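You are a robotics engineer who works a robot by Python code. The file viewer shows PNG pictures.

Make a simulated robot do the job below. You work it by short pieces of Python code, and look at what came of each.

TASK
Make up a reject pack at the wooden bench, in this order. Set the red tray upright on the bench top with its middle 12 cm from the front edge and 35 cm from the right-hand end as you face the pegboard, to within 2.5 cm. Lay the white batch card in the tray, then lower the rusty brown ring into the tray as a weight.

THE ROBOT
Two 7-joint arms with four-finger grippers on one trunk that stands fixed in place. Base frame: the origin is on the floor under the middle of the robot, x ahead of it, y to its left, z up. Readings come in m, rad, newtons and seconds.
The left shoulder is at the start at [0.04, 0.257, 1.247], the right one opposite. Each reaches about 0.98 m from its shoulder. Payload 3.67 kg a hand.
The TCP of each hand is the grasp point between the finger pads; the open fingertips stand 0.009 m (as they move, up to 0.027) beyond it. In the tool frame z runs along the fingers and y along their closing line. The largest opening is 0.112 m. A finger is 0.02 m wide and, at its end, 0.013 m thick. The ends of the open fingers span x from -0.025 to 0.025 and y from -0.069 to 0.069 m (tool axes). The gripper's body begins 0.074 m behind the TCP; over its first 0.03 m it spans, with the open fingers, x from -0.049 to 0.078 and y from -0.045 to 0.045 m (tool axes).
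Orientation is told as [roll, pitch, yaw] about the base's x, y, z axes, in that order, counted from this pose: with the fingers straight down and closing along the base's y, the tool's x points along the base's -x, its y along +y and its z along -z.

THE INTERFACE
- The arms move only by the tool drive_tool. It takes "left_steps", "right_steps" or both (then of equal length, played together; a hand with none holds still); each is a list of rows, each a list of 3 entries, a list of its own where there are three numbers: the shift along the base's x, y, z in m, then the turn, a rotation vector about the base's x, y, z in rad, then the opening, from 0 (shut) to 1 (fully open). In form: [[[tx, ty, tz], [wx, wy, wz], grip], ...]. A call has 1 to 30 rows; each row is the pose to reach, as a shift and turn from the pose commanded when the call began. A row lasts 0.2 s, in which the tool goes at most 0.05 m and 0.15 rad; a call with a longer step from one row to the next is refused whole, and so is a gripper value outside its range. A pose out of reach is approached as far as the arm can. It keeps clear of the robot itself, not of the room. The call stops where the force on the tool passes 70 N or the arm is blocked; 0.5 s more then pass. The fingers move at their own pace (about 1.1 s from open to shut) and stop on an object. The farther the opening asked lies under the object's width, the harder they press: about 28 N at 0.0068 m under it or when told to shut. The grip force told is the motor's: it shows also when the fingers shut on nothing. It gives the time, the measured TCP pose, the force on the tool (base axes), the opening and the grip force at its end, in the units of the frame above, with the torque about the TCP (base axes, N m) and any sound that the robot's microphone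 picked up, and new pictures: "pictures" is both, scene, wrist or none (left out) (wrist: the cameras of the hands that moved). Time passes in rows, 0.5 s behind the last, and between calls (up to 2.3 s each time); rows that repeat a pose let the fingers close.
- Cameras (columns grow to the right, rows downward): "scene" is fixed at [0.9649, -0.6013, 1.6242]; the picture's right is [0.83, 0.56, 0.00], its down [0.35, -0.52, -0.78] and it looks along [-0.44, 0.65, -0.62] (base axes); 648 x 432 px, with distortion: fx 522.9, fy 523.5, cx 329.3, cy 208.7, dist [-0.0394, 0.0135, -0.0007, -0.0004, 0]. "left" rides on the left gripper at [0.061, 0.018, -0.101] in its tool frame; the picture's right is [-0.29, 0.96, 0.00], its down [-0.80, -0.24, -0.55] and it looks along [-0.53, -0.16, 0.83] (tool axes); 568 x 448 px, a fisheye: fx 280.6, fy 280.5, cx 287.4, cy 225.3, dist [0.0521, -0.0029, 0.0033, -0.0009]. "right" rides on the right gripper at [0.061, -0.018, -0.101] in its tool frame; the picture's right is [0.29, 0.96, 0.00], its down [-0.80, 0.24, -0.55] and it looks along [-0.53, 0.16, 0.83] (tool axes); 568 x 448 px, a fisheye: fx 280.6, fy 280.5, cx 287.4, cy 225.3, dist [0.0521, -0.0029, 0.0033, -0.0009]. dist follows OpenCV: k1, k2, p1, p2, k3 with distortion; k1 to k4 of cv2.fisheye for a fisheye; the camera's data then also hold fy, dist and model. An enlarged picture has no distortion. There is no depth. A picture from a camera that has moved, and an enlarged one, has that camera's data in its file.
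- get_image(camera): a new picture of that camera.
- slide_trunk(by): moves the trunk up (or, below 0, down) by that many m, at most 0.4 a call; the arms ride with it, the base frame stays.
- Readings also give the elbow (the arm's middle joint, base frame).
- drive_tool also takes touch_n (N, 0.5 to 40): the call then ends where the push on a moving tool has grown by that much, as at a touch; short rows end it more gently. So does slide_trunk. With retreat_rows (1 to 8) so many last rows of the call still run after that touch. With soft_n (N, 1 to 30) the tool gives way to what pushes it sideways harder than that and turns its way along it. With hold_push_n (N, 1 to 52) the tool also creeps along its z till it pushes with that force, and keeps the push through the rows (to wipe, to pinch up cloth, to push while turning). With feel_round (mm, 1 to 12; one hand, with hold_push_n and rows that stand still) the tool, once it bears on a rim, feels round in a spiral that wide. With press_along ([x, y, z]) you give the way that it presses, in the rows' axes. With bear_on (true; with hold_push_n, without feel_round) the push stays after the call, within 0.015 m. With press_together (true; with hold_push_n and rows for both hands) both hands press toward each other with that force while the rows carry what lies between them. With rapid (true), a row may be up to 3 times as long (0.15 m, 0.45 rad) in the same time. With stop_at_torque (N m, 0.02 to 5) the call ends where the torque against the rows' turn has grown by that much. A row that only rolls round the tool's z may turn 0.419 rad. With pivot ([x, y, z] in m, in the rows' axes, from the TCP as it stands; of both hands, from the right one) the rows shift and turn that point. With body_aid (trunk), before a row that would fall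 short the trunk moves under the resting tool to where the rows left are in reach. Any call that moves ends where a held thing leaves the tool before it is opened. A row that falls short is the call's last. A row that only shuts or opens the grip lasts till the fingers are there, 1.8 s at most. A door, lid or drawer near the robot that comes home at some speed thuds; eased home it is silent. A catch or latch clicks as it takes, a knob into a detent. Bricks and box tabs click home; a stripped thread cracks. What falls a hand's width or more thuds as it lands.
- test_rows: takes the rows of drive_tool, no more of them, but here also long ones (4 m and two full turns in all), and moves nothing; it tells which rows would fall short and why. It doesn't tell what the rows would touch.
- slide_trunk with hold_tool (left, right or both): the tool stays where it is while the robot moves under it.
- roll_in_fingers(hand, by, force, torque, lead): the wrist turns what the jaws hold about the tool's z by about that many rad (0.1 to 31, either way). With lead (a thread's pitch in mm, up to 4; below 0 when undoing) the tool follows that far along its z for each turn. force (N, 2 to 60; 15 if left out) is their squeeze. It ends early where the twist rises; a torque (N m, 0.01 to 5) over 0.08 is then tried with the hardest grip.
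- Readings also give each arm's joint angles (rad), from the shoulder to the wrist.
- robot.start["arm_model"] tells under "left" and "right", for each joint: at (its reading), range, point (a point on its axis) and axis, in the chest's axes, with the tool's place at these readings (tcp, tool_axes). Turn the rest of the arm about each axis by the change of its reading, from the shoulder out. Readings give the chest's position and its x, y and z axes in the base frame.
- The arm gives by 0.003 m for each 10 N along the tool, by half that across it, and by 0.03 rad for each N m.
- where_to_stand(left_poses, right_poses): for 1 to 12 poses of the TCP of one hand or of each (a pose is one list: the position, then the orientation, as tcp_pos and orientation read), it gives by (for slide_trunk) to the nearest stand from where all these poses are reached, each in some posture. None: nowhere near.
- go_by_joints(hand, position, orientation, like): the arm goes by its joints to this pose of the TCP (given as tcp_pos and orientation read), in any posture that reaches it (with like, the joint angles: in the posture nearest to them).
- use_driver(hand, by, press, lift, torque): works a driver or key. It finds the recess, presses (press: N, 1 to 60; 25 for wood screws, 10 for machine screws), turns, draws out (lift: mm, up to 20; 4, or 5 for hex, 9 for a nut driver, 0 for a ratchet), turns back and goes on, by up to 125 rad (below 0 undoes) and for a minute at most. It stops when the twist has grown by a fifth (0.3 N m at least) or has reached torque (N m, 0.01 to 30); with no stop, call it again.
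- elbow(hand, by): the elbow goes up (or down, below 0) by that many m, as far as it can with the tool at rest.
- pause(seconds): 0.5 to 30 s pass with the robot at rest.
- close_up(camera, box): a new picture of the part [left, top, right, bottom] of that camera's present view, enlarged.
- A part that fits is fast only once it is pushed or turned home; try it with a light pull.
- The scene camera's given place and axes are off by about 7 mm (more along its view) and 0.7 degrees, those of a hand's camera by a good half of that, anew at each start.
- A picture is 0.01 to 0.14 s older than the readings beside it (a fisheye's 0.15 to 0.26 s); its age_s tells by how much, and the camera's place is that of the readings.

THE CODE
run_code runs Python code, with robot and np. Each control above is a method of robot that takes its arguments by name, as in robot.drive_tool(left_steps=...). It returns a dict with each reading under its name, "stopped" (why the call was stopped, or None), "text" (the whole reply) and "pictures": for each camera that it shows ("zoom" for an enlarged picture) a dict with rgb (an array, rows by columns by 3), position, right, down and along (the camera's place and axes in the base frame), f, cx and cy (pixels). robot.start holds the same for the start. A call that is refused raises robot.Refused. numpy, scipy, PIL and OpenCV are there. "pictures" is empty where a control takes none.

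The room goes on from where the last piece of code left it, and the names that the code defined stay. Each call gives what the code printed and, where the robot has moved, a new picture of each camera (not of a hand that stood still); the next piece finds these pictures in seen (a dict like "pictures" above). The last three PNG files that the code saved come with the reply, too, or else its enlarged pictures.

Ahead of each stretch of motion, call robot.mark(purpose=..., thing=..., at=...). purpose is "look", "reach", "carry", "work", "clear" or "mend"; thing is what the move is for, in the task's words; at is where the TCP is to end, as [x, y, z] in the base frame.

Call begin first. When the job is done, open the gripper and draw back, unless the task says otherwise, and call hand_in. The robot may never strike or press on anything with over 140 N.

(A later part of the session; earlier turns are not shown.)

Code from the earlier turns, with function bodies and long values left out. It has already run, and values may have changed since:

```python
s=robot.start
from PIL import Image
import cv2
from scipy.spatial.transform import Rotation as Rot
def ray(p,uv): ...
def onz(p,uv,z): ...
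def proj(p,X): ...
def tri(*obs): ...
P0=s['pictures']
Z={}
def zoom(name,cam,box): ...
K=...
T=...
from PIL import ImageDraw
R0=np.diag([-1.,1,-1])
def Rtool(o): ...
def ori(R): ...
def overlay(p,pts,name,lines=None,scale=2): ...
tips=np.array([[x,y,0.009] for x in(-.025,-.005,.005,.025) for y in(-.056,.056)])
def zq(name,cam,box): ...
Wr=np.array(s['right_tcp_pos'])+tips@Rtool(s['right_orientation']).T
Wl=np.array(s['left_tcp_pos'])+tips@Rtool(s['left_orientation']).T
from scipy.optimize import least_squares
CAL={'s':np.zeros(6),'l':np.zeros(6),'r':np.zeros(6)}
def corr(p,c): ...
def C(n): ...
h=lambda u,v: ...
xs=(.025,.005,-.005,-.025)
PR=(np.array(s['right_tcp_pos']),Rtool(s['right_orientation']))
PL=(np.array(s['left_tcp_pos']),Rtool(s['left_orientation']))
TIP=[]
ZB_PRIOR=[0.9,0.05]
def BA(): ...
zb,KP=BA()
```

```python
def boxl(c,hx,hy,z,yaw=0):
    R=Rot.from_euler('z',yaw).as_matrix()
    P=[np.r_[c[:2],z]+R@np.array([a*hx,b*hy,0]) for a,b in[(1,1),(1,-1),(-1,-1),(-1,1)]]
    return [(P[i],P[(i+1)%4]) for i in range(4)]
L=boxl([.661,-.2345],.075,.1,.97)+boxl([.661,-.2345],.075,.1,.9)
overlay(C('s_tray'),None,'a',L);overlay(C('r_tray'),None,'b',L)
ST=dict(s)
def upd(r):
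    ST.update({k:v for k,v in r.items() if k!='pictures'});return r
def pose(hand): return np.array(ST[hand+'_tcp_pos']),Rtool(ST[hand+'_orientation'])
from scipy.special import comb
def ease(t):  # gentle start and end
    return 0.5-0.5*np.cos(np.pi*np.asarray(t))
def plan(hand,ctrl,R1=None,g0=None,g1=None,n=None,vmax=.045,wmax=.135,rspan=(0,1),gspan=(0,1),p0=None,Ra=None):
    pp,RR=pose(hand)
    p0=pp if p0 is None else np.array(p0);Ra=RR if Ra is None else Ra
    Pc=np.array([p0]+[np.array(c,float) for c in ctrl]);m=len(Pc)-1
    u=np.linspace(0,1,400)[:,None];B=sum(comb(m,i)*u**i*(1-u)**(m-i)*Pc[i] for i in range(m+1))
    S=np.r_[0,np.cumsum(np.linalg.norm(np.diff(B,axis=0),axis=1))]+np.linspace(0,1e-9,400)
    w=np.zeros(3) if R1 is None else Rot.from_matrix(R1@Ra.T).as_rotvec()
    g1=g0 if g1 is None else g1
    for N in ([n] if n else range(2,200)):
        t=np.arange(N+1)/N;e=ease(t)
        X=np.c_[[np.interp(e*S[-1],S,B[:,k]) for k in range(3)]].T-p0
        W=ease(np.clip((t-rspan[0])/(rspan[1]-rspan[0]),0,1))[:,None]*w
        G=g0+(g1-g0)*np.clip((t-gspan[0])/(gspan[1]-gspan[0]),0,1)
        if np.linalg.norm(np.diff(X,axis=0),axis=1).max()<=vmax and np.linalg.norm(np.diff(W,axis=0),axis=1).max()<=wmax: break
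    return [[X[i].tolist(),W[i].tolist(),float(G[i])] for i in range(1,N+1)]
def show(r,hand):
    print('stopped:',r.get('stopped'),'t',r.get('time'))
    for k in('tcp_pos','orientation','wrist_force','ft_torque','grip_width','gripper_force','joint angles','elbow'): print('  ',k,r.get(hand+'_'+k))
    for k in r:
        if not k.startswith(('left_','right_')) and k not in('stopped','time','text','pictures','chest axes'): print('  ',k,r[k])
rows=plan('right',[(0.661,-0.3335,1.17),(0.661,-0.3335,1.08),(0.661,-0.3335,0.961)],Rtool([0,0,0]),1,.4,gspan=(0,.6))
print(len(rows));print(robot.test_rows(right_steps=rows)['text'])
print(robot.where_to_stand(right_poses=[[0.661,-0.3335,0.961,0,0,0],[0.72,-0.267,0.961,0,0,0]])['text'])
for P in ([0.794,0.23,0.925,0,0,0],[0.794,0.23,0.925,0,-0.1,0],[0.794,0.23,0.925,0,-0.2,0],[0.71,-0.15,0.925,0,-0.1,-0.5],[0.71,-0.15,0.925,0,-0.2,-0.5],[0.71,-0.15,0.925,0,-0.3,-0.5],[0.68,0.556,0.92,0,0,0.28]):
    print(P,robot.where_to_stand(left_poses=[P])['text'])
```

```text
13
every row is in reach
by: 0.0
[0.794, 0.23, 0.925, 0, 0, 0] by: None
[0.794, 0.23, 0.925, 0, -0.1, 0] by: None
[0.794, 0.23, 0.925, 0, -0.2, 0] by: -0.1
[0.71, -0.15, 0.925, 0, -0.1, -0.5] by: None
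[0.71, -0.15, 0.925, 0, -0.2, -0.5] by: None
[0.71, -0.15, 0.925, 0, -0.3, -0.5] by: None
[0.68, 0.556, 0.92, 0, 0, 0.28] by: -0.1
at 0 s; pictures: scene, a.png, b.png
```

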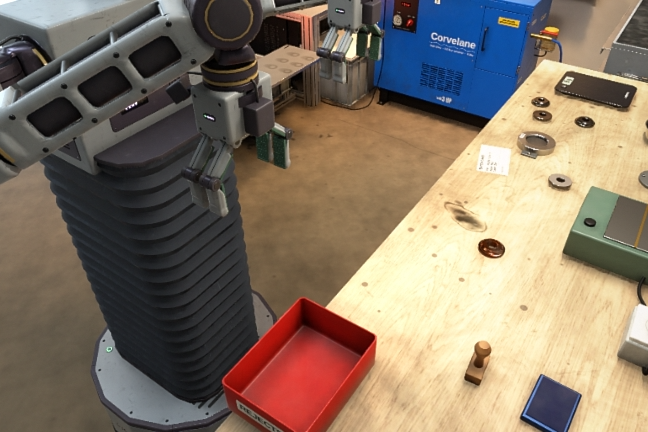

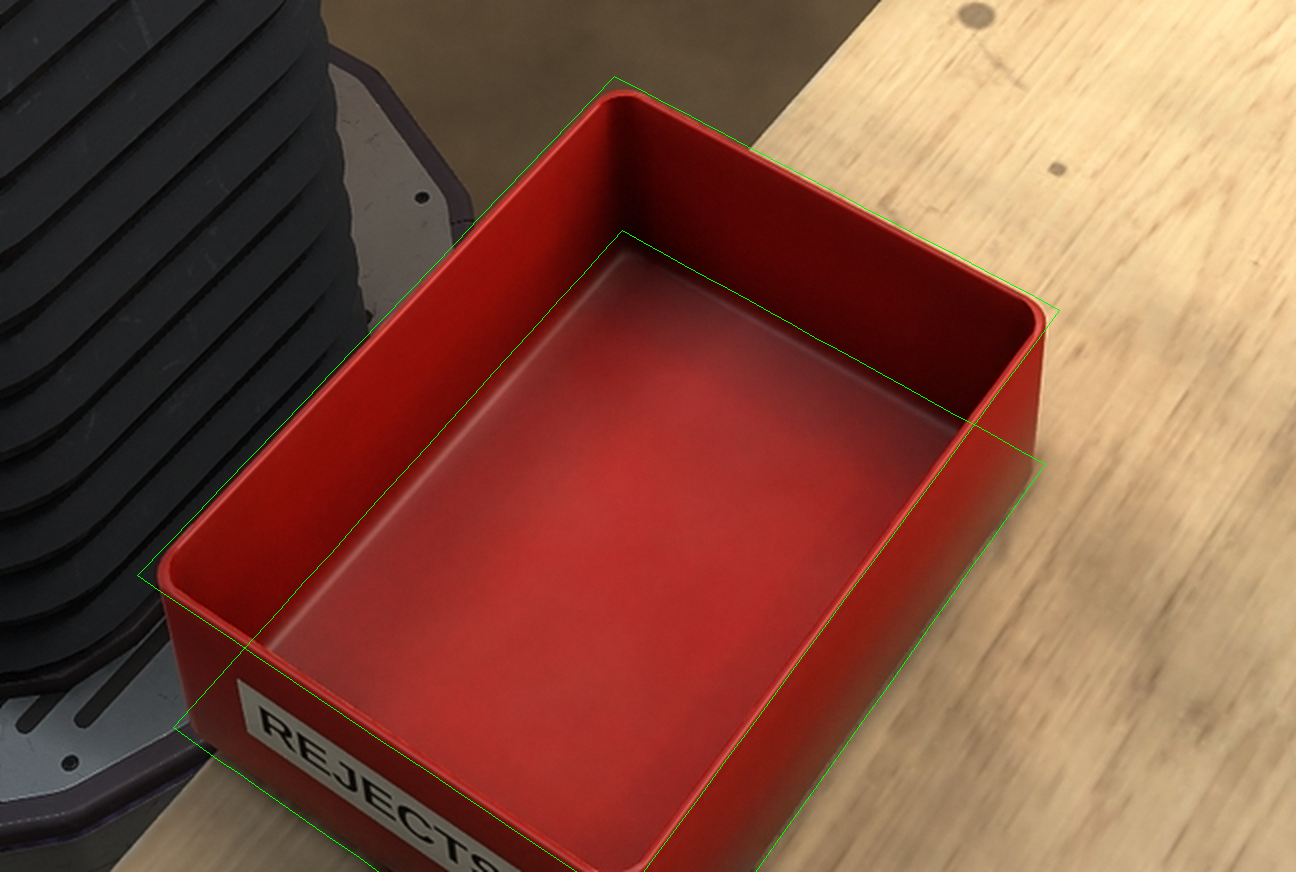

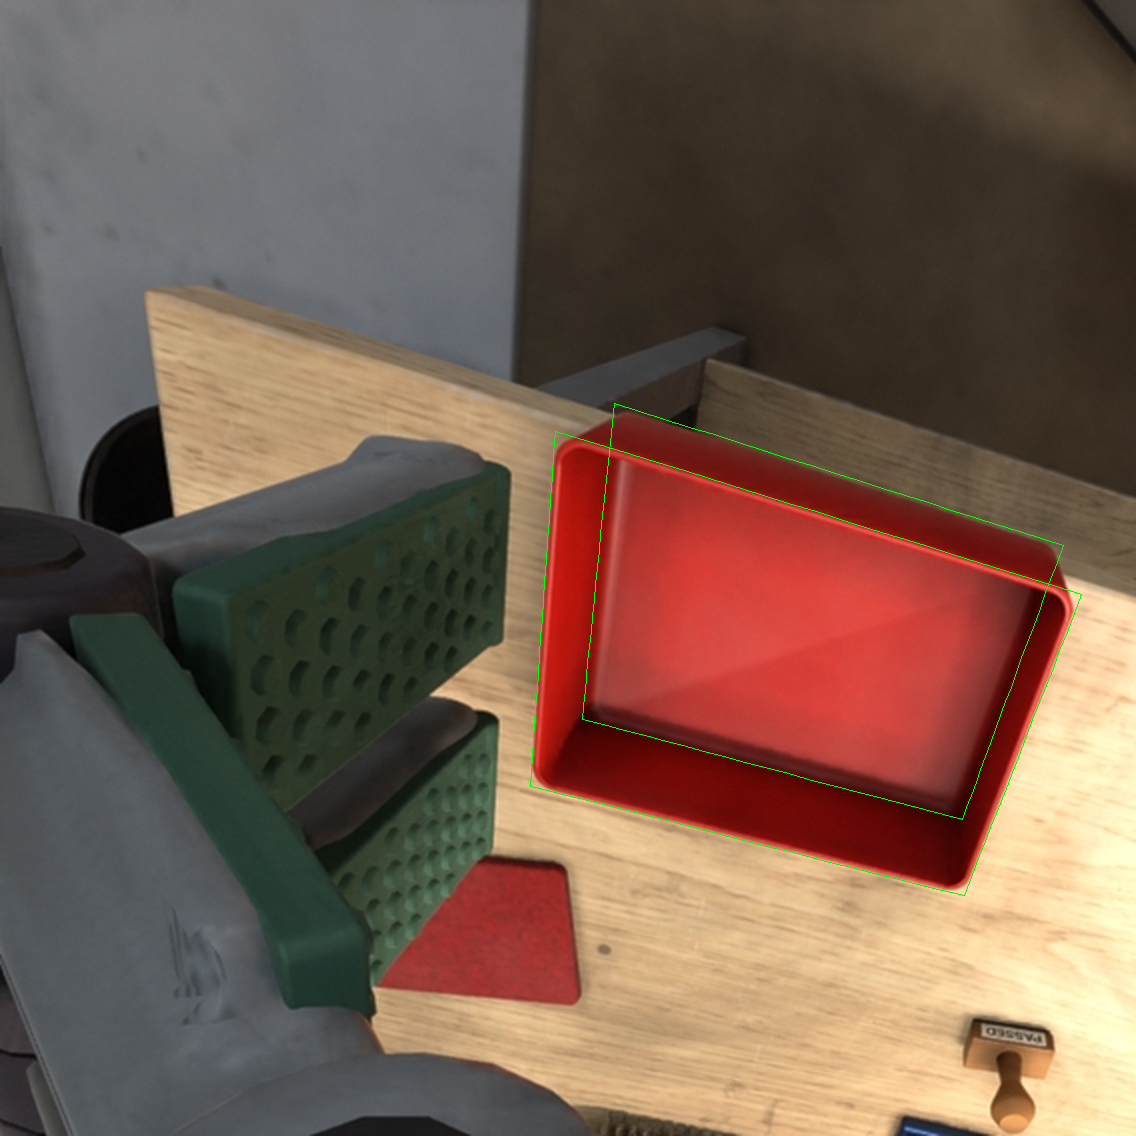

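```python
AM=s['arm_model']
def fk(hand,q,dz=0,chest=None):
    m=AM[hand];R=np.eye(3);t=np.zeros(3);pts=[];axs=[]
    for a,pt,ax,qi in zip(m['at'],m['point'],m['axis'],q):
        pt=np.array(pt);ax=np.array(ax);ax=ax/np.linalg.norm(ax)
        pts.append(R@pt+t);axs.append(R@ax)
        th=qi-a;Kx=np.array([[0,-ax[2],ax[1]],[ax[2],0,-ax[0]],[-ax[1],ax[0],0]]);Ri=np.eye(3)+np.sin(th)*Kx+(1-np.cos(th))*Kx@Kx
        t=t+R@(pt-Ri@pt);R=R@Ri
    cp=np.array(s['chest position'] if chest is None else chest)+[0,0,dz];CA=np.array(s['chest axes']).T
    return cp+CA@(R@np.array(m['tcp'])+t),CA@R@np.array(m['tool_axes']).T,cp+np.array(pts)@CA.T,np.array(axs)@CA.T
def ik(hand,p,R,dz=0,q0=None,margin=0.03,reg=1e-3):
    m=AM[hand];rg=np.array(m['range']);lo=rg[:,0]+margin;hi=rg[:,1]-margin
    q0=np.clip(np.array(ST[hand+'_joint angles'] if q0 is None else q0),lo+1e-4,hi-1e-4)
    def f(q):
        a,b,_,_=fk(hand,q,dz);return np.r_[a-p,0.2*cv2.Rodrigues(b@R.T)[0].ravel(),reg*(q-q0)]
    def J(q):
        a,b,pts,axs=fk(hand,q,dz);return np.r_[np.cross(axs,a-pts).T,0.2*axs.T,reg*np.eye(7)]
    o=least_squares(f,q0,jac=J,bounds=(lo,hi),max_nfev=100);return o.x,np.linalg.norm(o.fun[:6])
print(fk('left',s['left_joint angles'])[:2])
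def Rlean(tilt,az,yaw):
    # fingers lean by tilt toward azimuth az; yaw about the vertical before leaning
    ax=np.array([np.sin(az),-np.cos(az),0]);return Rot.from_rotvec(ax*tilt).as_matrix()@Rtool([0,0,yaw])
for p,az in (([0.794,0.23,0.925],0),([0.71,-0.15,0.925],-.55),([0.70,-0.13,0.925],-.55),([0.70,-0.13,0.925],-.9)):
    for tilt in(0.1,0.15,0.2,0.25,0.3,0.4):
        for dz in(-0.1,):
            R=Rlean(tilt,az,az)
            q,e=ik('left',np.array(p),R,dz);print(p,az,tilt,dz,q,round(e,4),robot.where_to_stand(left_poses=[p+ori(R).tolist()])['text'])
```

```text
(array([0.4643, 0.1929, 1.2363]), array([[-1.    , -0.0015,  0.0037],
       [-0.0015,  1.    , -0.0014],
       [-0.0037, -0.0014, -1.    ]]))
[0.794, 0.23, 0.925] 0 0.1 -0.1 [ 1.545   0.3097 -1.5007  0.6514  1.4728 -1.4945  0.3411] 0.0 by: None
[0.794, 0.23, 0.925] 0 0.15 -0.1 [ 1.538   0.3682 -1.4977  0.7622  1.4476 -1.4523  0.395 ] 0.0 by: None
[0.794, 0.23, 0.925] 0 0.2 -0.1 [ 1.5311  0.4171 -1.4959  0.855   1.4196 -1.4101  0.4417] 0.0 by: -0.1
[0.794, 0.23, 0.925] 0 0.25 -0.1 [ 1.5243  0.46   -1.4953  0.9361  1.389  -1.3681  0.4845] 0.0 by: -0.1
[0.794, 0.23, 0.925] 0 0.3 -0.1 [ 1.5173  0.4984 -1.4955  1.0088  1.3557 -1.3264  0.525 ] 0.0 by: -0.1
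[0.794, 0.23, 0.925] 0 0.4 -0.1 [ 1.5026  0.5654 -1.4981  1.1353  1.2805 -1.2444  0.6033] 0.0 by: -0.1
[0.71, -0.15, 0.925] -0.55 0.1 -0.1 [ 1.5671 -0.3714 -1.5684  0.325   1.5493 -1.4449  0.1473] 0.0068 by: None
[0.71, -0.15, 0.925] -0.55 0.15 -0.1 [ 1.5579 -0.3538 -1.5328  0.3601  1.502  -1.426   0.1652] 0.0001 by: None
[0.71, -0.15, 0.925] -0.55 0.2 -0.1 [ 1.5506 -0.2468 -1.534   0.5609  1.4734 -1.3829  0.2619] 0.0 by: None
[0.71, -0.15, 0.925] -0.55 0.25 -0.1 [ 1.5444 -0.1785 -1.5356  0.6888  1.4441 -1.3387  0.3257] 0.0 by: None
[0.71, -0.15, 0.925] -0.55 0.3 -0.1 [ 1.5384 -0.1244 -1.5379  0.79    1.4124 -1.2944  0.3787] 0.0 by: None
[0.71, -0.15, 0.925] -0.55 0.4 -0.1 [ 1.5261 -0.0377 -1.5448  0.951   1.3406 -1.207   0.4712] 0.0 by: -0.1
[0.7, -0.13, 0.925] -0.55 0.1 -0.1 [ 1.5555 -0.2547 -1.5292  0.5164  1.5018 -1.4825  0.2213] 0.0001 by: None
[0.7, -0.13, 0.925] -0.55 0.15 -0.1 [ 1.5496 -0.1788 -1.5287  0.6582  1.4789 -1.4383  0.2888] 0.0 by: None
[0.7, -0.13, 0.925] -0.55 0.2 -0.1 [ 1.544  -0.1204 -1.5291  0.767   1.4531 -1.394   0.342 ] 0.0 by: None
[0.7, -0.13, 0.925] -0.55 0.25 -0.1 [ 1.5383 -0.0713 -1.5303  0.8582  1.4242 -1.3499  0.3884] 0.0 by: -0.1
[0.7, -0.13, 0.925] -0.55 0.3 -0.1 [ 1.5325 -0.0281 -1.5323  0.938   1.3926 -1.3061  0.431 ] 0.0 by: -0.1
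[0.7, -0.13, 0.925] -0.55 0.4 -0.1 [ 1.5201  0.0459 -1.5384  1.0739  1.3202 -1.2197  0.511 ] 0.0 by: -0.1
[0.7, -0.13, 0.925] -0.9 0.1 -0.1 [ 1.5517 -0.2581 -1.5141  0.4913  1.5228 -1.4844 -0.1522] 0.0001 by: None
[0.7, -0.13, 0.925] -0.9 0.15 -0.1 [ 1.5419 -0.1782 -1.5061  0.6314  1.5113 -1.4395 -0.0929] 0.0 by: None
[0.7, -0.13, 0.925] -0.9 0.2 -0.1 [ 1.5318 -0.1162 -1.499   0.7374  1.4979 -1.3935 -0.0495] 0.0 by: None
[0.7, -0.13, 0.925] -0.9 0.25 -0.1 [ 1.5213 -0.0635 -1.4927  0.8258  1.4827 -1.3469 -0.0143] 0.0 by: -0.1
[0.7, -0.13, 0.925] -0.9 0.3 -0.1 [ 1.5103 -0.0168 -1.4872  0.9026  1.4659 -1.2996  0.0159] 0.0 by: -0.1
[0.7, -0.13, 0.925] -0.9 0.4 -0.1 [ 1.4867  0.0646 -1.4783  1.0329  1.4279 -1.203   0.067 ] 0.0 by: -0.1
at 0 s; pictures: scene
```

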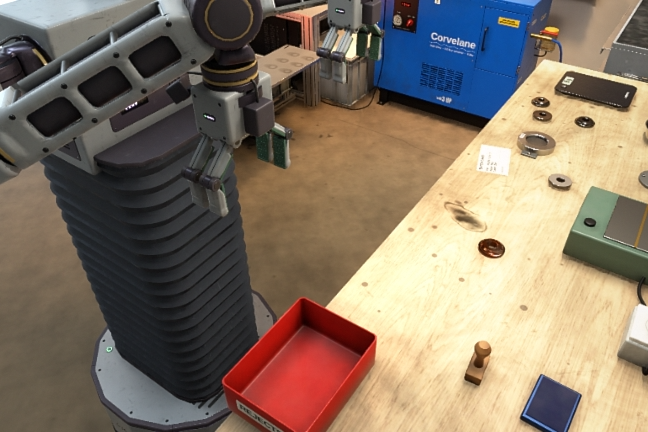

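```python
def test(hand,poses):
    p0,Ra=pose(hand)
    rows=[[(np.array(p)-p0).tolist(),Rot.from_matrix(R@Ra.T).as_rotvec().tolist(),0.5] for p,R in poses]
    return robot.test_rows(**{hand+'_steps':rows})['text']
for tilt in (0,.05,.1,.15,.2):
    print('ring',tilt,test('left',[([0.794,0.23,1.025],Rlean(tilt,0,0))]))
for tilt in (.1,.15,.2,.25):
    # same distance from the shoulder as the tray, away from the right hand
    print('far',tilt,test('left',[([0.823,0.257,1.025],Rlean(tilt,0,0))]))
    print('tray',tilt,test('left',[([0.75,0.2,0.95],Rlean(tilt,0,0)),([0.71,-0.15,0.95],Rlean(tilt,-.55,-.55))]))
```

```text
ring 0 every row is in reach
ring 0.05 every row is in reach
ring 0.1 every row is in reach
ring 0.15 every row is in reach
ring 0.2 every row is in reach
far 0.1 left hand would fall short: row 1 (row 1: the arm is stretched; short by 0.007 m and 0.0 rad; no clear posture reaches the last pose from here; it does with the tool turned by [0.367, -0.367, 0.035] rad about the base axes; with body_aid the robot looks for a place from which the rows are in reach)
tray 0.1 left hand would fall short: row 2 (row 2: joint 2 at its end (1 is at the shoulder); short by 0.023 m and 0.035 rad; no clear posture reaches the last pose from here; it does with the tool turned by [0.122, -0.506, 0.035] rad about the base axes; with body_aid the robot looks for a place from which the rows are in reach)
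far 0.15 every row is in reach
tray 0.15 every row is in reach
far 0.2 every row is in reach
tray 0.2 every row is in reach
far 0.25 every row is in reach
tray 0.25 every row is in reach
at 0 s; pictures: scene
```

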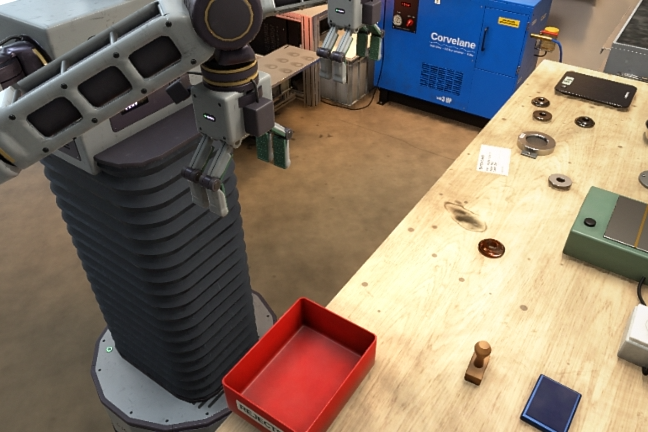

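```python
G=[0.661,-0.333,0.961]
robot.mark(purpose='reach',thing='red tray',at=G)
r=upd(robot.slide_trunk(by=-0.1));show(r,'right')
rows=plan('right',[(0.65,-0.32,1.10),(0.661,-0.333,1.07),G],Rtool([0,0,0]),1,.4,gspan=(0,.6),vmax=.04)
r=upd(robot.drive_tool(right_steps=rows));show(r,'right')
```

```text
stopped: None t 1.8
   tcp_pos [0.551, -0.2007, 1.1354]
   orientation [0.0, 0.002, 0.0]
   wrist_force [-0.2, -0.3, -0.3]
   ft_torque [-0.01, -0.02, 0.06]
   grip_width 0.1119
   gripper_force 0.1
   joint angles [1.723, 0.775, -1.253, 1.681, -1.407, 1.974, -2.185]
   elbow [0.3091, -0.4802, 1.1949]
   trunk travel left (down, up) [-0.268, 0.246]
   chest position [0.0037, 0.0001, 1.1454]
stopped: None t 5.1
   tcp_pos [0.6585, -0.3328, 0.9635]
   orientation [-0.001, -0.002, 0.003]
   wrist_force [0.3, -0.5, 0.5]
   ft_torque [-0.02, -0.02, -0.01]
   grip_width 0.0453
   gripper_force 0.3
   joint angles [1.606, 0.867, -1.525, 1.391, -1.567, 1.641, -2.62]
   elbow [0.2919, -0.503, 1.1586]
   right joints allow a turn about the tool's z of [5.585, -0.349]
   trunk travel left (down, up) [-0.268, 0.246]
   chest position [0.0052, -0.0005, 1.1478]
at 5 s; pictures: scene, right, left
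```

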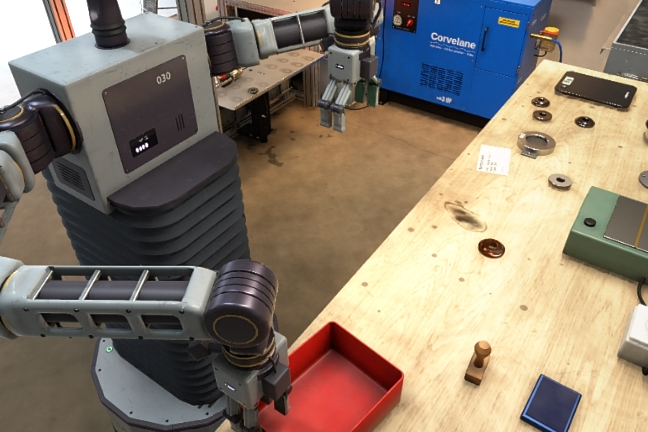

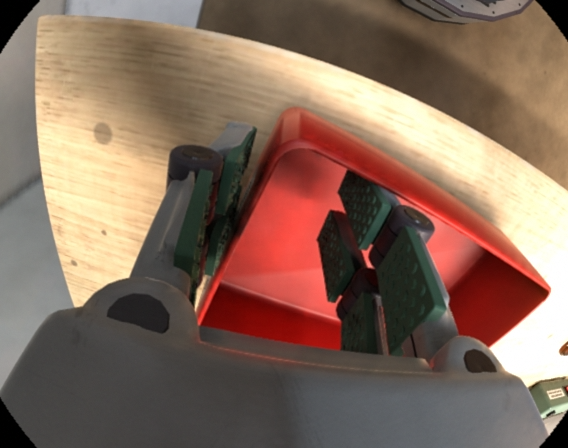

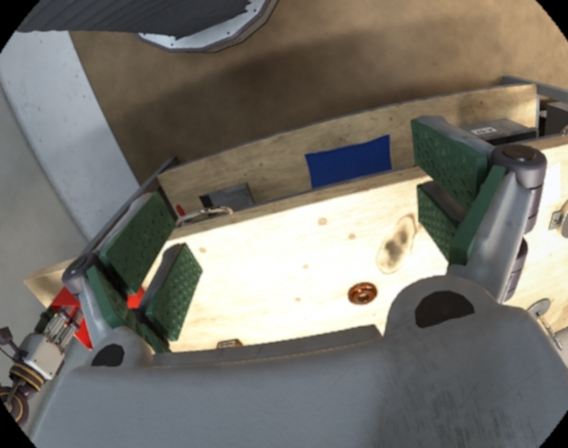

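```python
print(r['text'])
Z['r_1']=seen['right'];Z['s_1']=seen['scene'];Z['l_1']=seen['left']
zq('s_tray1','scene',[210,282,435,432])
L=boxl([.711,-.2345],.075,.1,.97)+boxl([.711,-.2345],.075,.1,.9)
BE=[(np.array([.6,-.517,.9]),np.array([.6,.2,.9])),(np.array([.6,-.517,.9]),np.array([.95,-.517,.9]))]
overlay(C('s_tray1'),None,'a',L);overlay(C('r_1'),None,'b',L+BE)
```

```text
time: 5.1
left_tcp_pos: [0.4702, 0.1929, 1.134]
left_orientation: [0.0, 0.002, 0.003]
left_wrist_force: [0.2, -0.1, -0.5]
left_ft_torque: [0.02, -0.01, -0.02]
left_grip_width: 0.112
left_gripper_force: 0.1
left_joint angles: [1.721, 0.89, -1.216, 1.948, 1.848, -1.965, 1.133]
left_elbow: [0.276, 0.5136, 1.1949]
right_tcp_pos: [0.6585, -0.3328, 0.9635]
right_orientation: [-0.001, -0.002, 0.003]
right_wrist_force: [0.3, -0.5, 0.5]
right_ft_torque: [-0.02, -0.02, -0.01]
right_grip_width: 0.0453
right_gripper_force: 0.3
right_joint angles: [1.606, 0.867, -1.525, 1.391, -1.567, 1.641, -2.62]
right_elbow: [0.2919, -0.503, 1.1586]
right joints allow a turn about the tool's z of: [5.585, -0.349]
trunk travel left (down, up): [-0.268, 0.246]
chest position: [0.0052, -0.0005, 1.1478]
chest axes: [[1.0, 0.0, -0.0048], [0.0, 1.0, 0.0003], [0.0048, -0.0003, 1.0]]
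at 5 s; pictures: a.png, b.png
```

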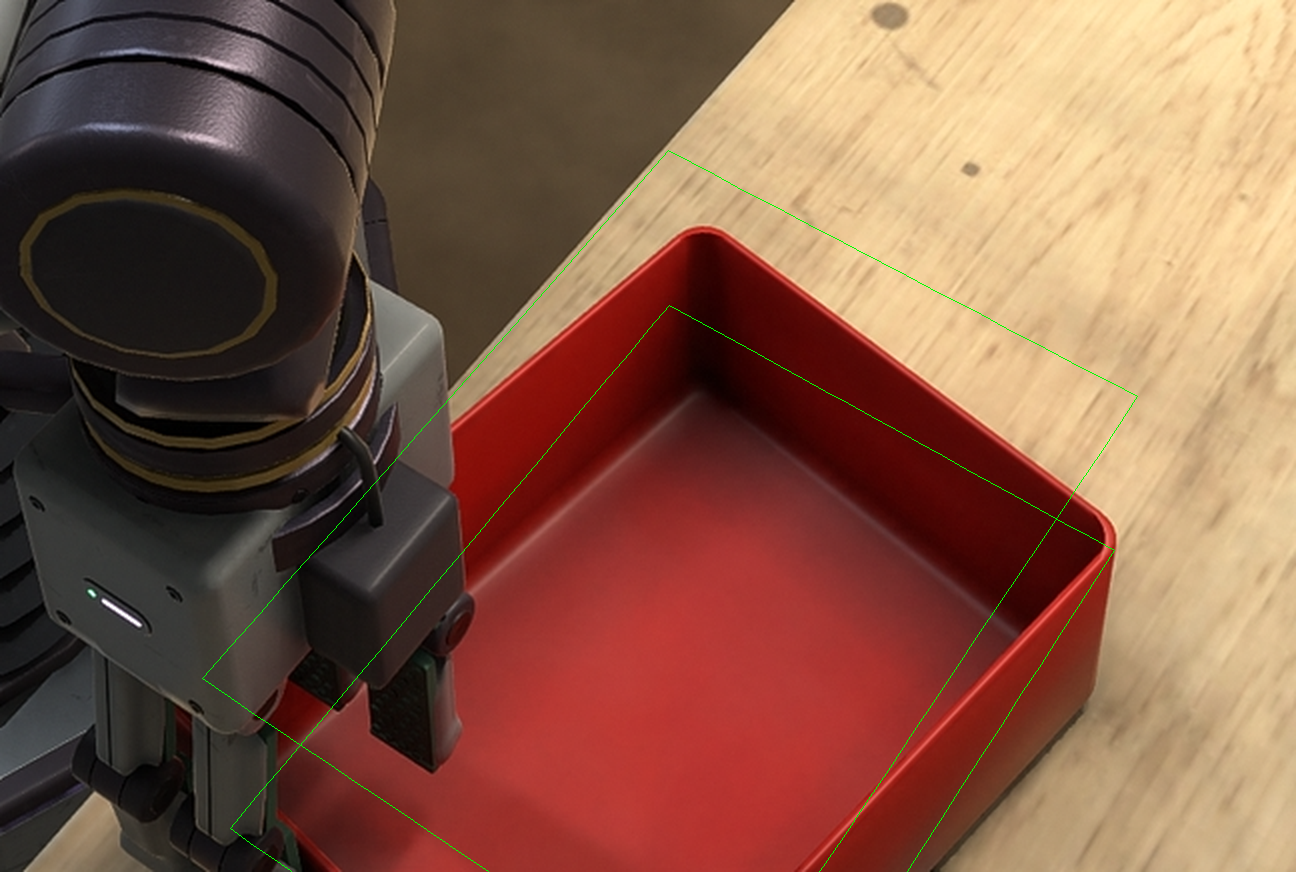

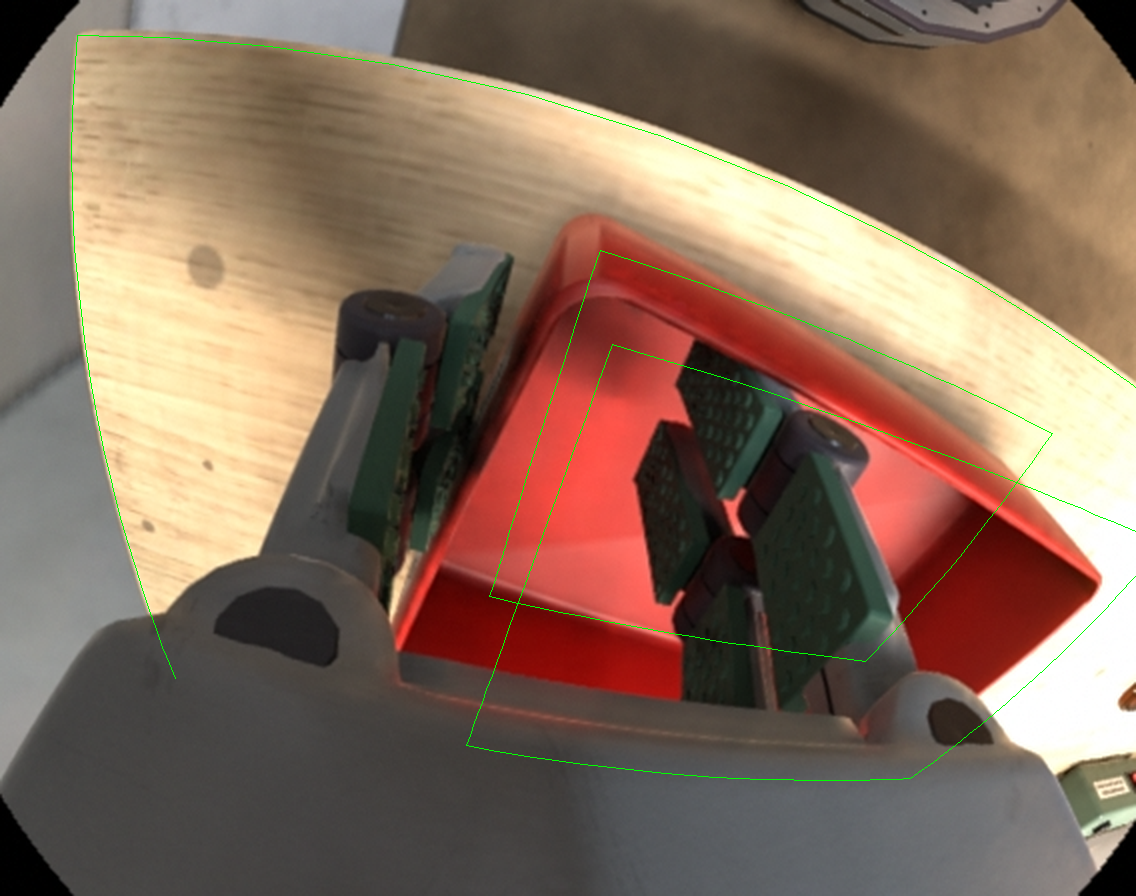

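```python
def fit_tray(obs,x0):
    pts=[(side,onz(C(n),uv,0.97)[:2]) for n,side,uv in obs]
    def f(x):
        c,sn=np.cos(x[2]),np.sin(x[2]);r=[]
        for side,p in pts:
            d=p-x[:2];a=c*d[0]+sn*d[1];b=-sn*d[0]+c*d[1]
            r.append({'f':a+.075,'b':a-.075,'l':b-.1,'r':b+.1}[side])
        return r
    o=least_squares(f,x0);print('tray',o.x,'res',o.fun);return o.x
tp=fit_tray([('s_tray1','f',h(452,424)),('s_tray1','f',h(680,236)),('s_tray1','l',h(726,234)),('s_tray1','l',h(1102,511)),('s_tray1','b',h(1106,560)),('s_tray1','b',h(806,870))],[.7,-.27,-.15])
L=boxl(tp,.075,.1,.97,tp[2])+boxl(tp,.075,.1,.9,tp[2])
zq('r_tray1','right',[150,70,450,350])
overlay(C('s_tray1'),None,'a',L);overlay(C('r_tray1'),None,'b',L+BE)
d=np.abs(Z['s_1']['rgb'].astype(int)-Z['s_0']['rgb'].astype(int)).clip(0,255).astype(np.uint8);Image.fromarray(d).resize((1296,864)).save('c.png')
```

```text
tray [ 0.7139 -0.2591 -0.1657] res [ 0.0007  0.0012 -0.0005  0.0005 -0.0007 -0.0012]
at 5 s; pictures: a.png, b.png, c.png
```

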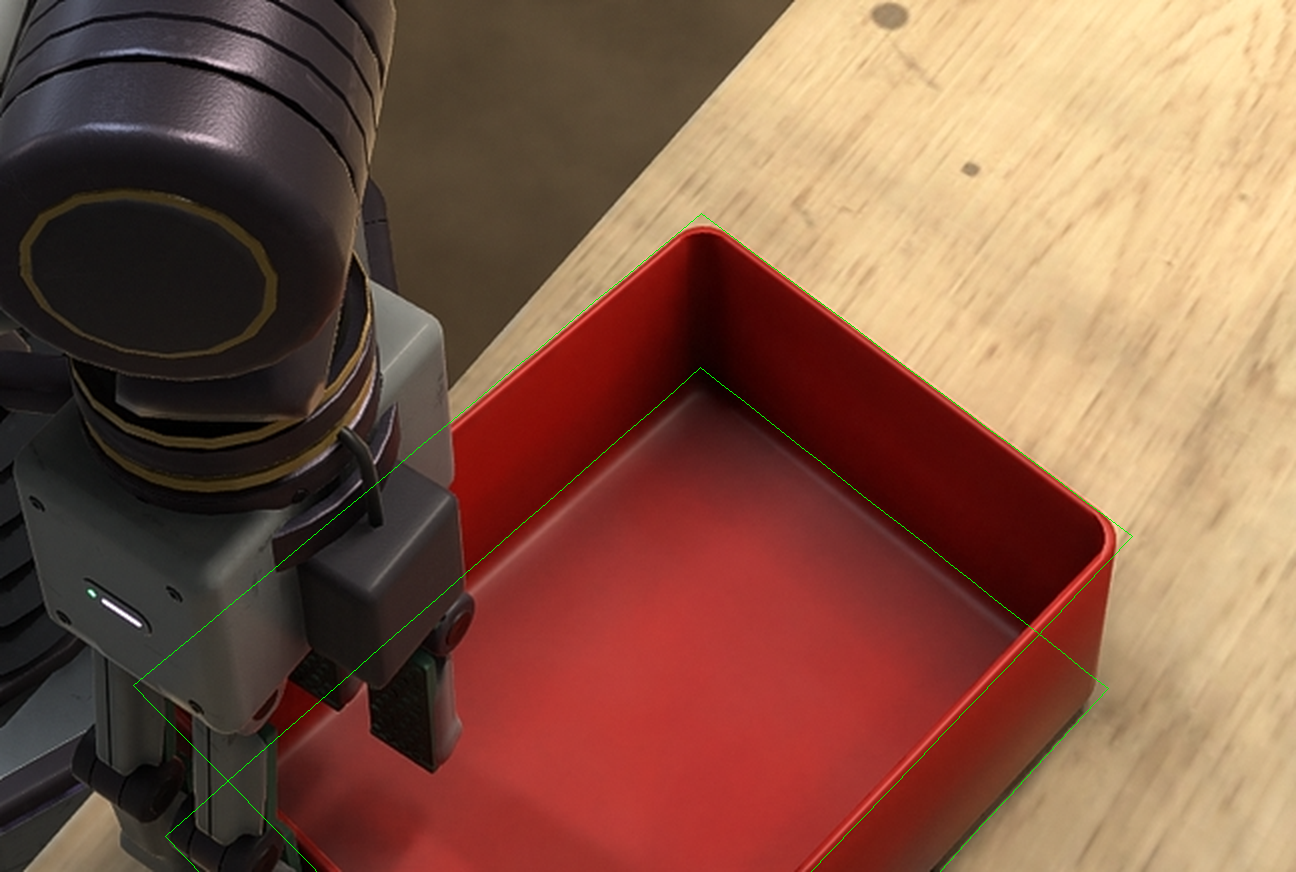

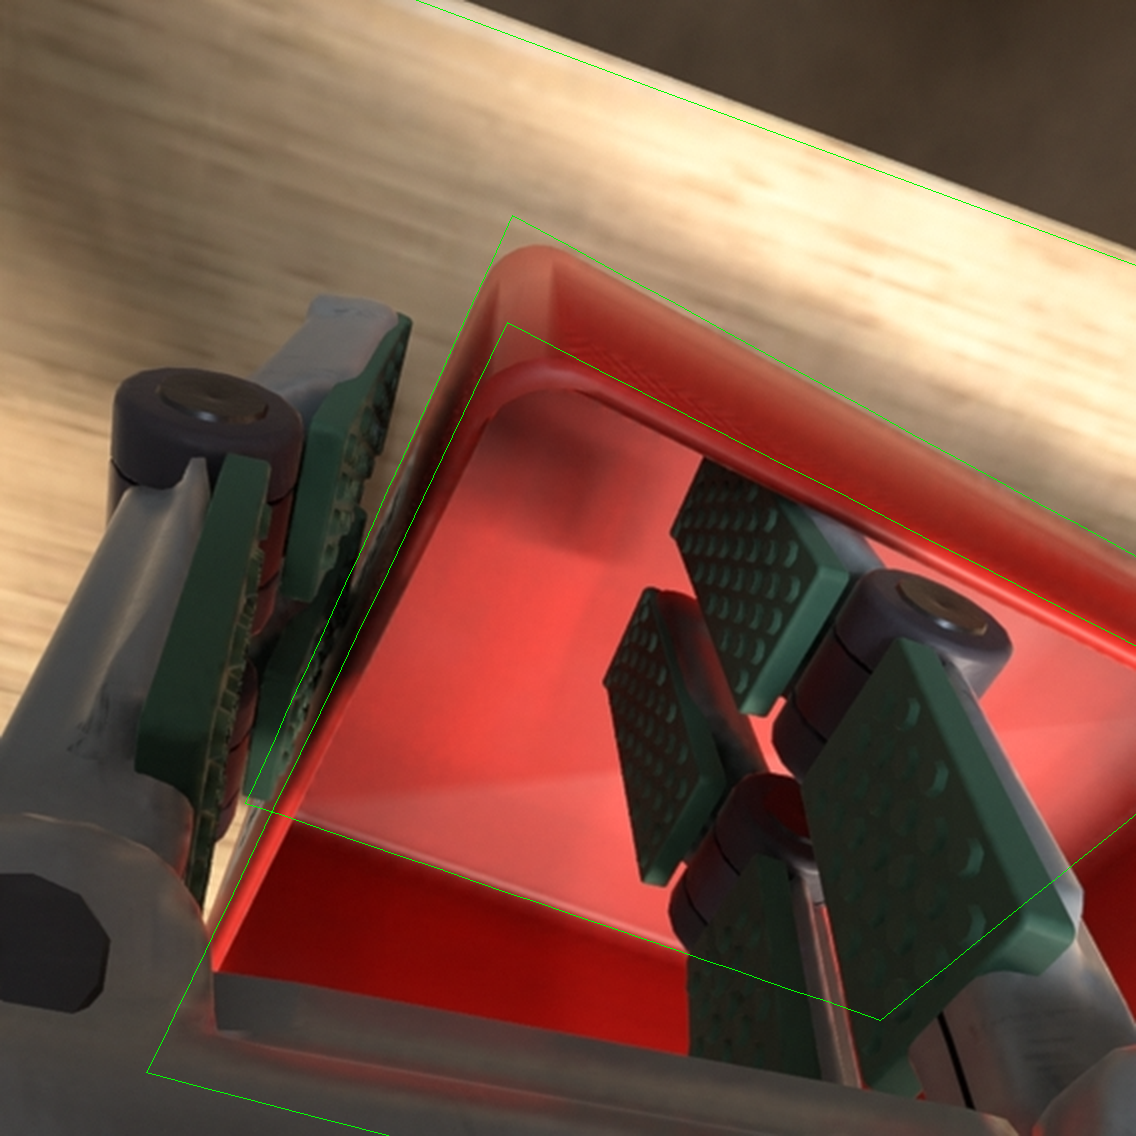

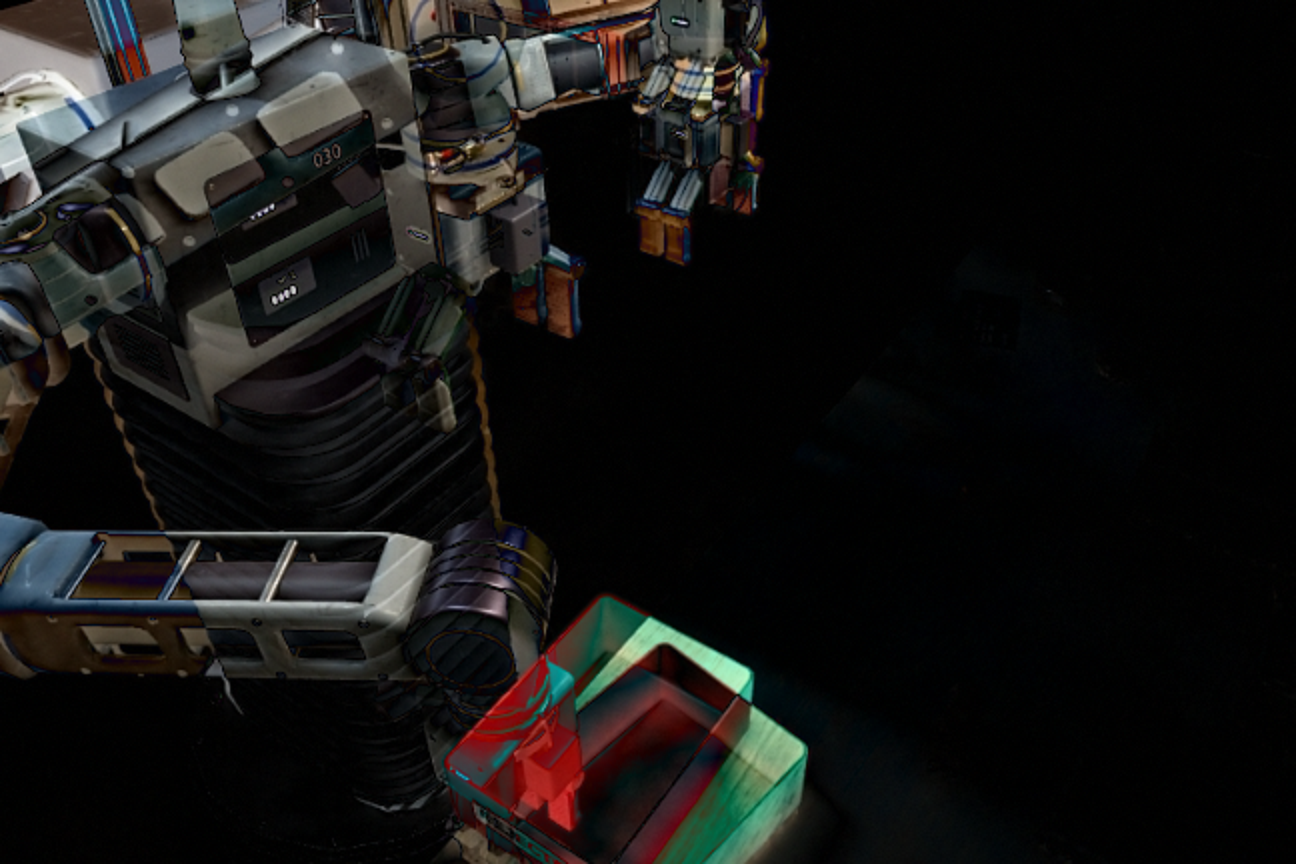

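```python
yaw=tp[2]
G=np.r_[tp[:2]+Rot.from_euler('z',yaw).as_matrix()[:2,:2]@[0,-0.0975],0.961]
robot.mark(purpose='reach',thing='red tray',at=G.tolist())
rows=plan('right',[G],Rtool([0,0,yaw]),.4,.3,n=4)
rows.append([rows[-1][0],rows[-1][1],0.3])
r=upd(robot.drive_tool(right_steps=rows[:-1]));show(r,'right')
r=upd(robot.drive_tool(right_steps=[[[0,0,0],[0,0,0],0]]));show(r,'right')
```

```text
stopped: None t 6.4
   tcp_pos [0.6975, -0.3543, 0.9604]
   orientation [0.0, 0.0, -0.167]
   wrist_force [-0.1, 0.9, 0.4]
   ft_torque [-0.03, 0.02, 0.0]
   grip_width 0.0332
   gripper_force 0.1
   joint angles [1.628, 0.777, -1.567, 1.176, -1.552, 1.625, -2.571]
   elbow [0.3096, -0.4811, 1.1628]
   right joints allow a turn about the tool's z of [5.585, -0.349]
   trunk travel left (down, up) [-0.268, 0.246]
   chest position [0.0052, 0.0003, 1.1455]
stopped: None t 7.1
   tcp_pos [0.6977, -0.3541, 0.9585]
   orientation [0.001, 0.0, -0.167]
   wrist_force [0.2, -0.7, 0.6]
   ft_torque [0.02, -0.07, 0.04]
   grip_width 0.0029
   gripper_force 25.2
   joint angles [1.627, 0.777, -1.567, 1.176, -1.552, 1.623, -2.573]
   elbow [0.3109, -0.482, 1.1629]
   right joints allow a turn about the tool's z of [5.585, -0.349]
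   trunk travel left (down, up) [-0.268, 0.246]
   chest position [0.0053, 0.0002, 1.1455]
at 7 s; pictures: scene, right
```

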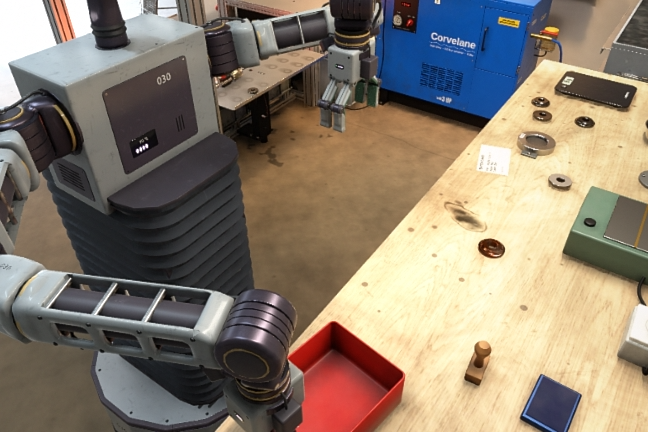

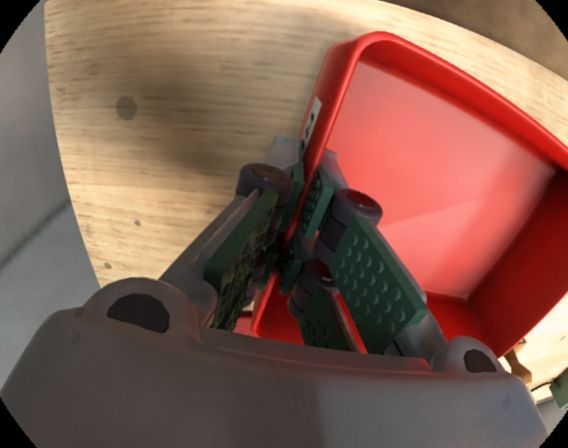

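```python
p,_=pose('right')
G=np.array([0.719,-0.2625,p[2]+0.0005])
robot.mark(purpose='carry',thing='red tray',at=G.tolist())
rows=plan('right',[p+[0,0,.035],p+[0,0.005,.035],G+[0,-0.005,.035],G+[0,0,.035],G],Rtool([0,0,0]),0,0,n=12,rspan=(.2,.8))
r=upd(robot.drive_tool(right_steps=rows));show(r,'right')
zq('s_tray2','scene',[270,250,495,400])
L=boxl([.72,-.167],.075,.1,.97)+boxl([.72,-.167],.075,.1,.9)
overlay(C('s_tray2'),None,'a',L+BE)
Z['r_2']=robot.get_image(camera='right')['pictures']['right']
overlay(C('r_2'),None,'b',L+BE)
```

```text
stopped: None t 10.9
   tcp_pos [0.7192, -0.2625, 0.9589]
   orientation [0.001, -0.002, -0.005]
   wrist_force [0.7, -0.2, 0.3]
   ft_torque [0.04, 0.1, -0.03]
   grip_width 0.0029
   gripper_force 25.1
   joint angles [1.618, 0.599, -1.552, 1.103, -1.559, 1.623, -2.634]
   elbow [0.3475, -0.4299, 1.164]
   right joints allow a turn about the tool's z of [5.585, -0.349]
   trunk travel left (down, up) [-0.268, 0.246]
   chest position [0.0056, 0.0006, 1.1455]
at 11 s; pictures: scene, right, a.png, b.png
```

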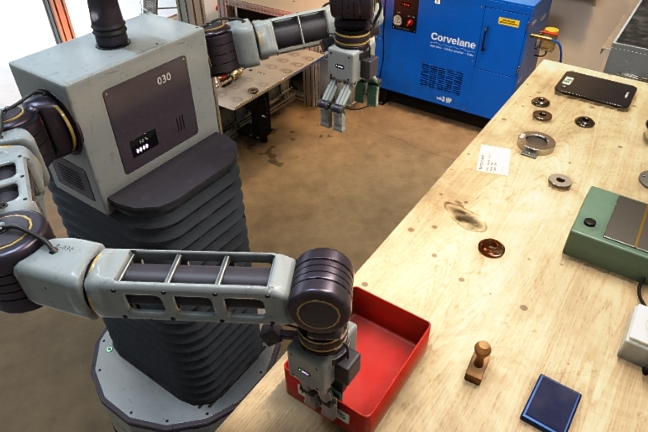

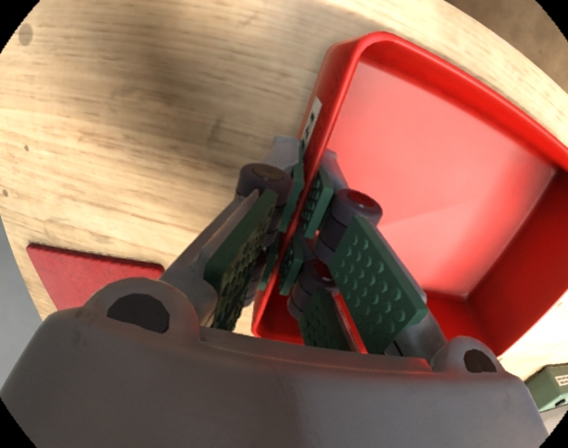

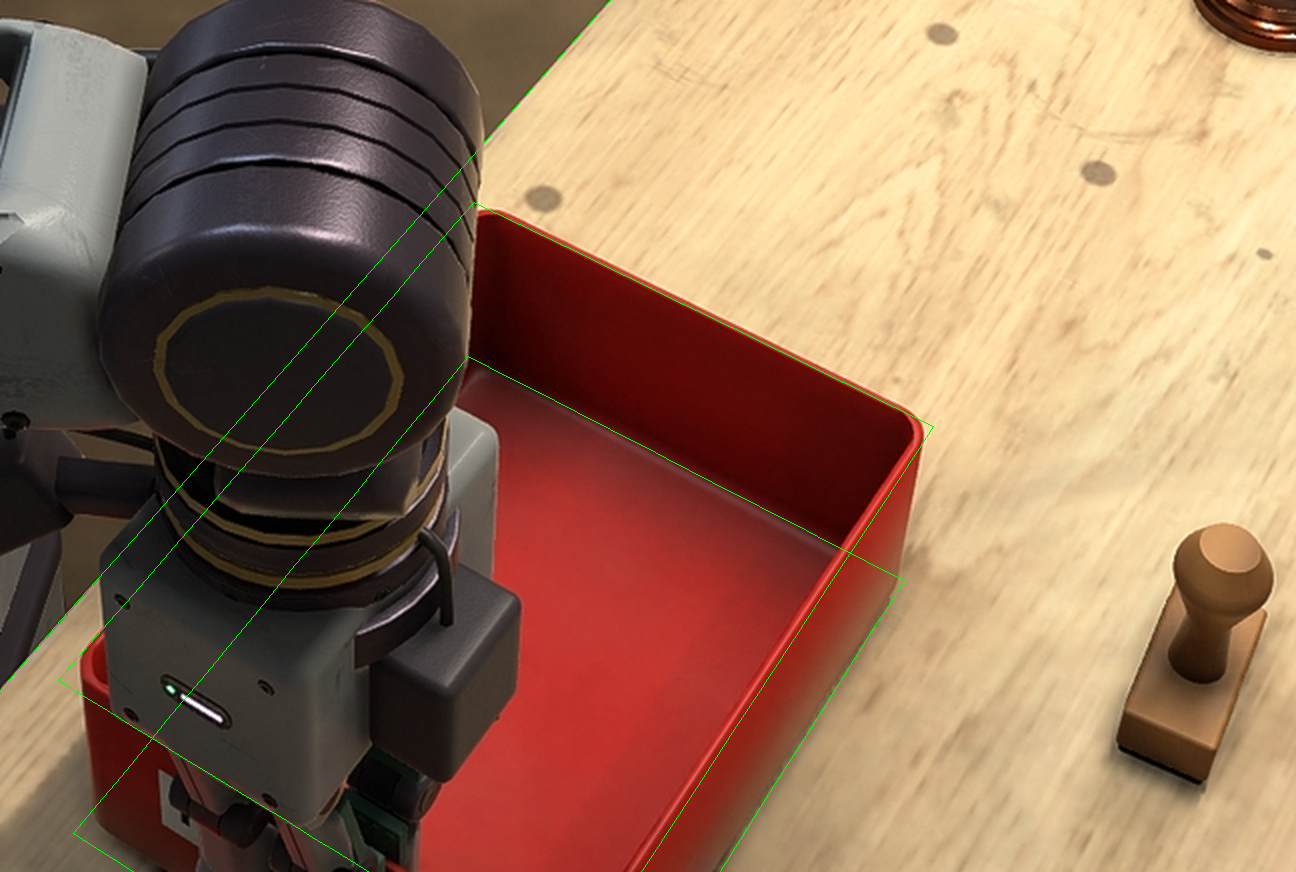

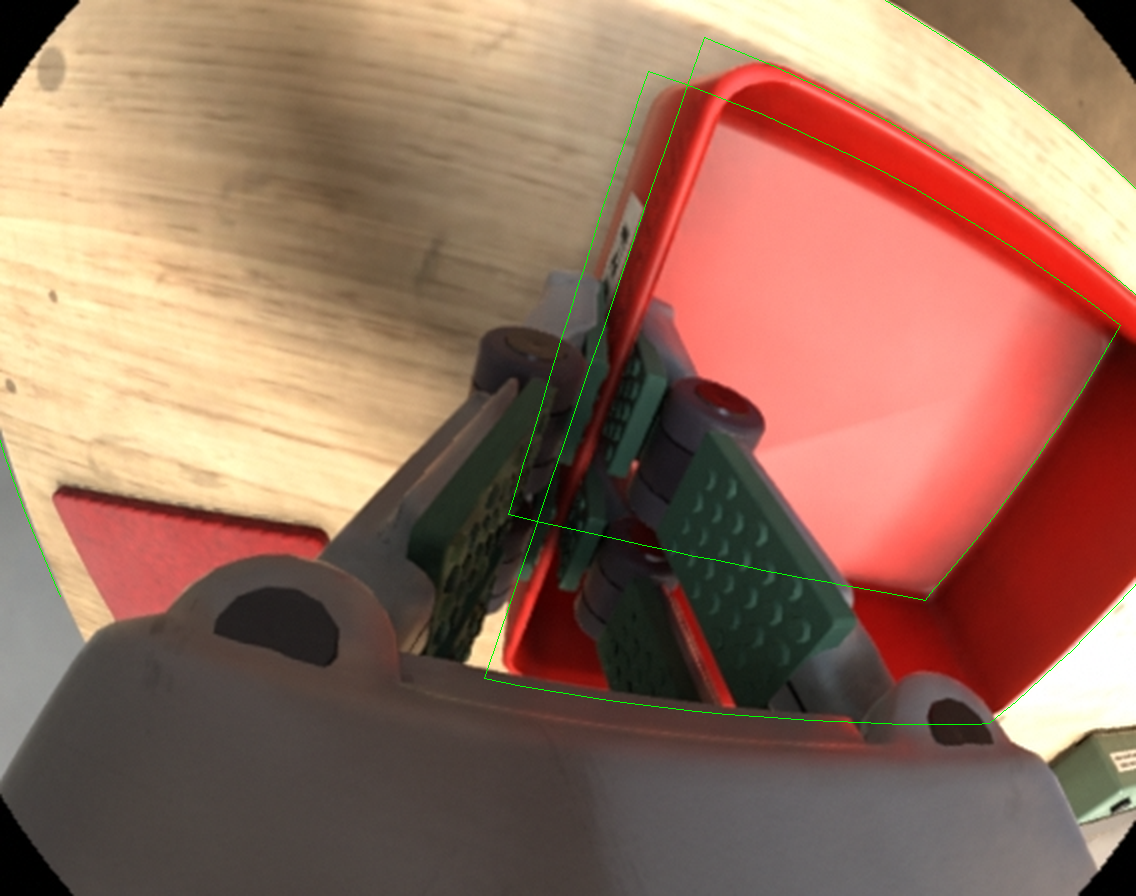

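```python
p,_=pose('right')
G=np.array([0.52,-0.42,1.10])
rows=plan('right',[p+[0,0,.09],p+[0,0,.14],G+[0.06,0.04,0],G],Rtool([0,0,0]),.3,.3,vmax=.045)
print(len(rows),robot.test_rows(right_steps=rows)['text'],ik('right',G,Rtool([0,0,0]),-.1))
print(np.array([x[0] for x in rows]))
robot.mark(purpose='clear',thing='red tray',at=G.tolist())
r=upd(robot.drive_tool(right_steps=[[[0,0,0],[0,0,0],.3]]+rows));show(r,'right')
```

```text
12 every row is in reach (array([ 1.793 ,  1.2425, -1.4209,  1.735 , -1.4348,  1.9129, -2.6201]), np.float64(4.927232482466844e-06))
[[-0.     -0.      0.0058]
 [-0.0002 -0.0001  0.0228]
 [-0.0019 -0.0016  0.0498]
 [-0.0107 -0.0089  0.0829]
 [-0.0335 -0.0279  0.1107]
 [-0.0652 -0.0539  0.1266]
 [-0.0989 -0.0812  0.1348]
 [-0.1309 -0.1066  0.1388]
 [-0.1588 -0.1282  0.1405]
 [-0.1805 -0.1444  0.141 ]
 [-0.1944 -0.1542  0.1411]
 [-0.1992 -0.1575  0.1411]]
stopped: None t 15.0
   tcp_pos [0.519, -0.4209, 1.1005]
   orientation [-0.001, 0.004, 0.005]
   wrist_force [-0.3, 0.4, -0.5]
   ft_torque [0.0, 0.02, 0.03]
   grip_width 0.0341
   gripper_force 0.0
   joint angles [1.805, 1.25, -1.424, 1.744, -1.428, 1.92, -2.621]
   elbow [0.1777, -0.5813, 1.1832]
   right joints allow a turn about the tool's z of [5.585, -0.349]
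   trunk travel left (down, up) [-0.268, 0.246]
   chest position [0.0047, -0.0014, 1.1473]
at 15 s; pictures: scene, right
```

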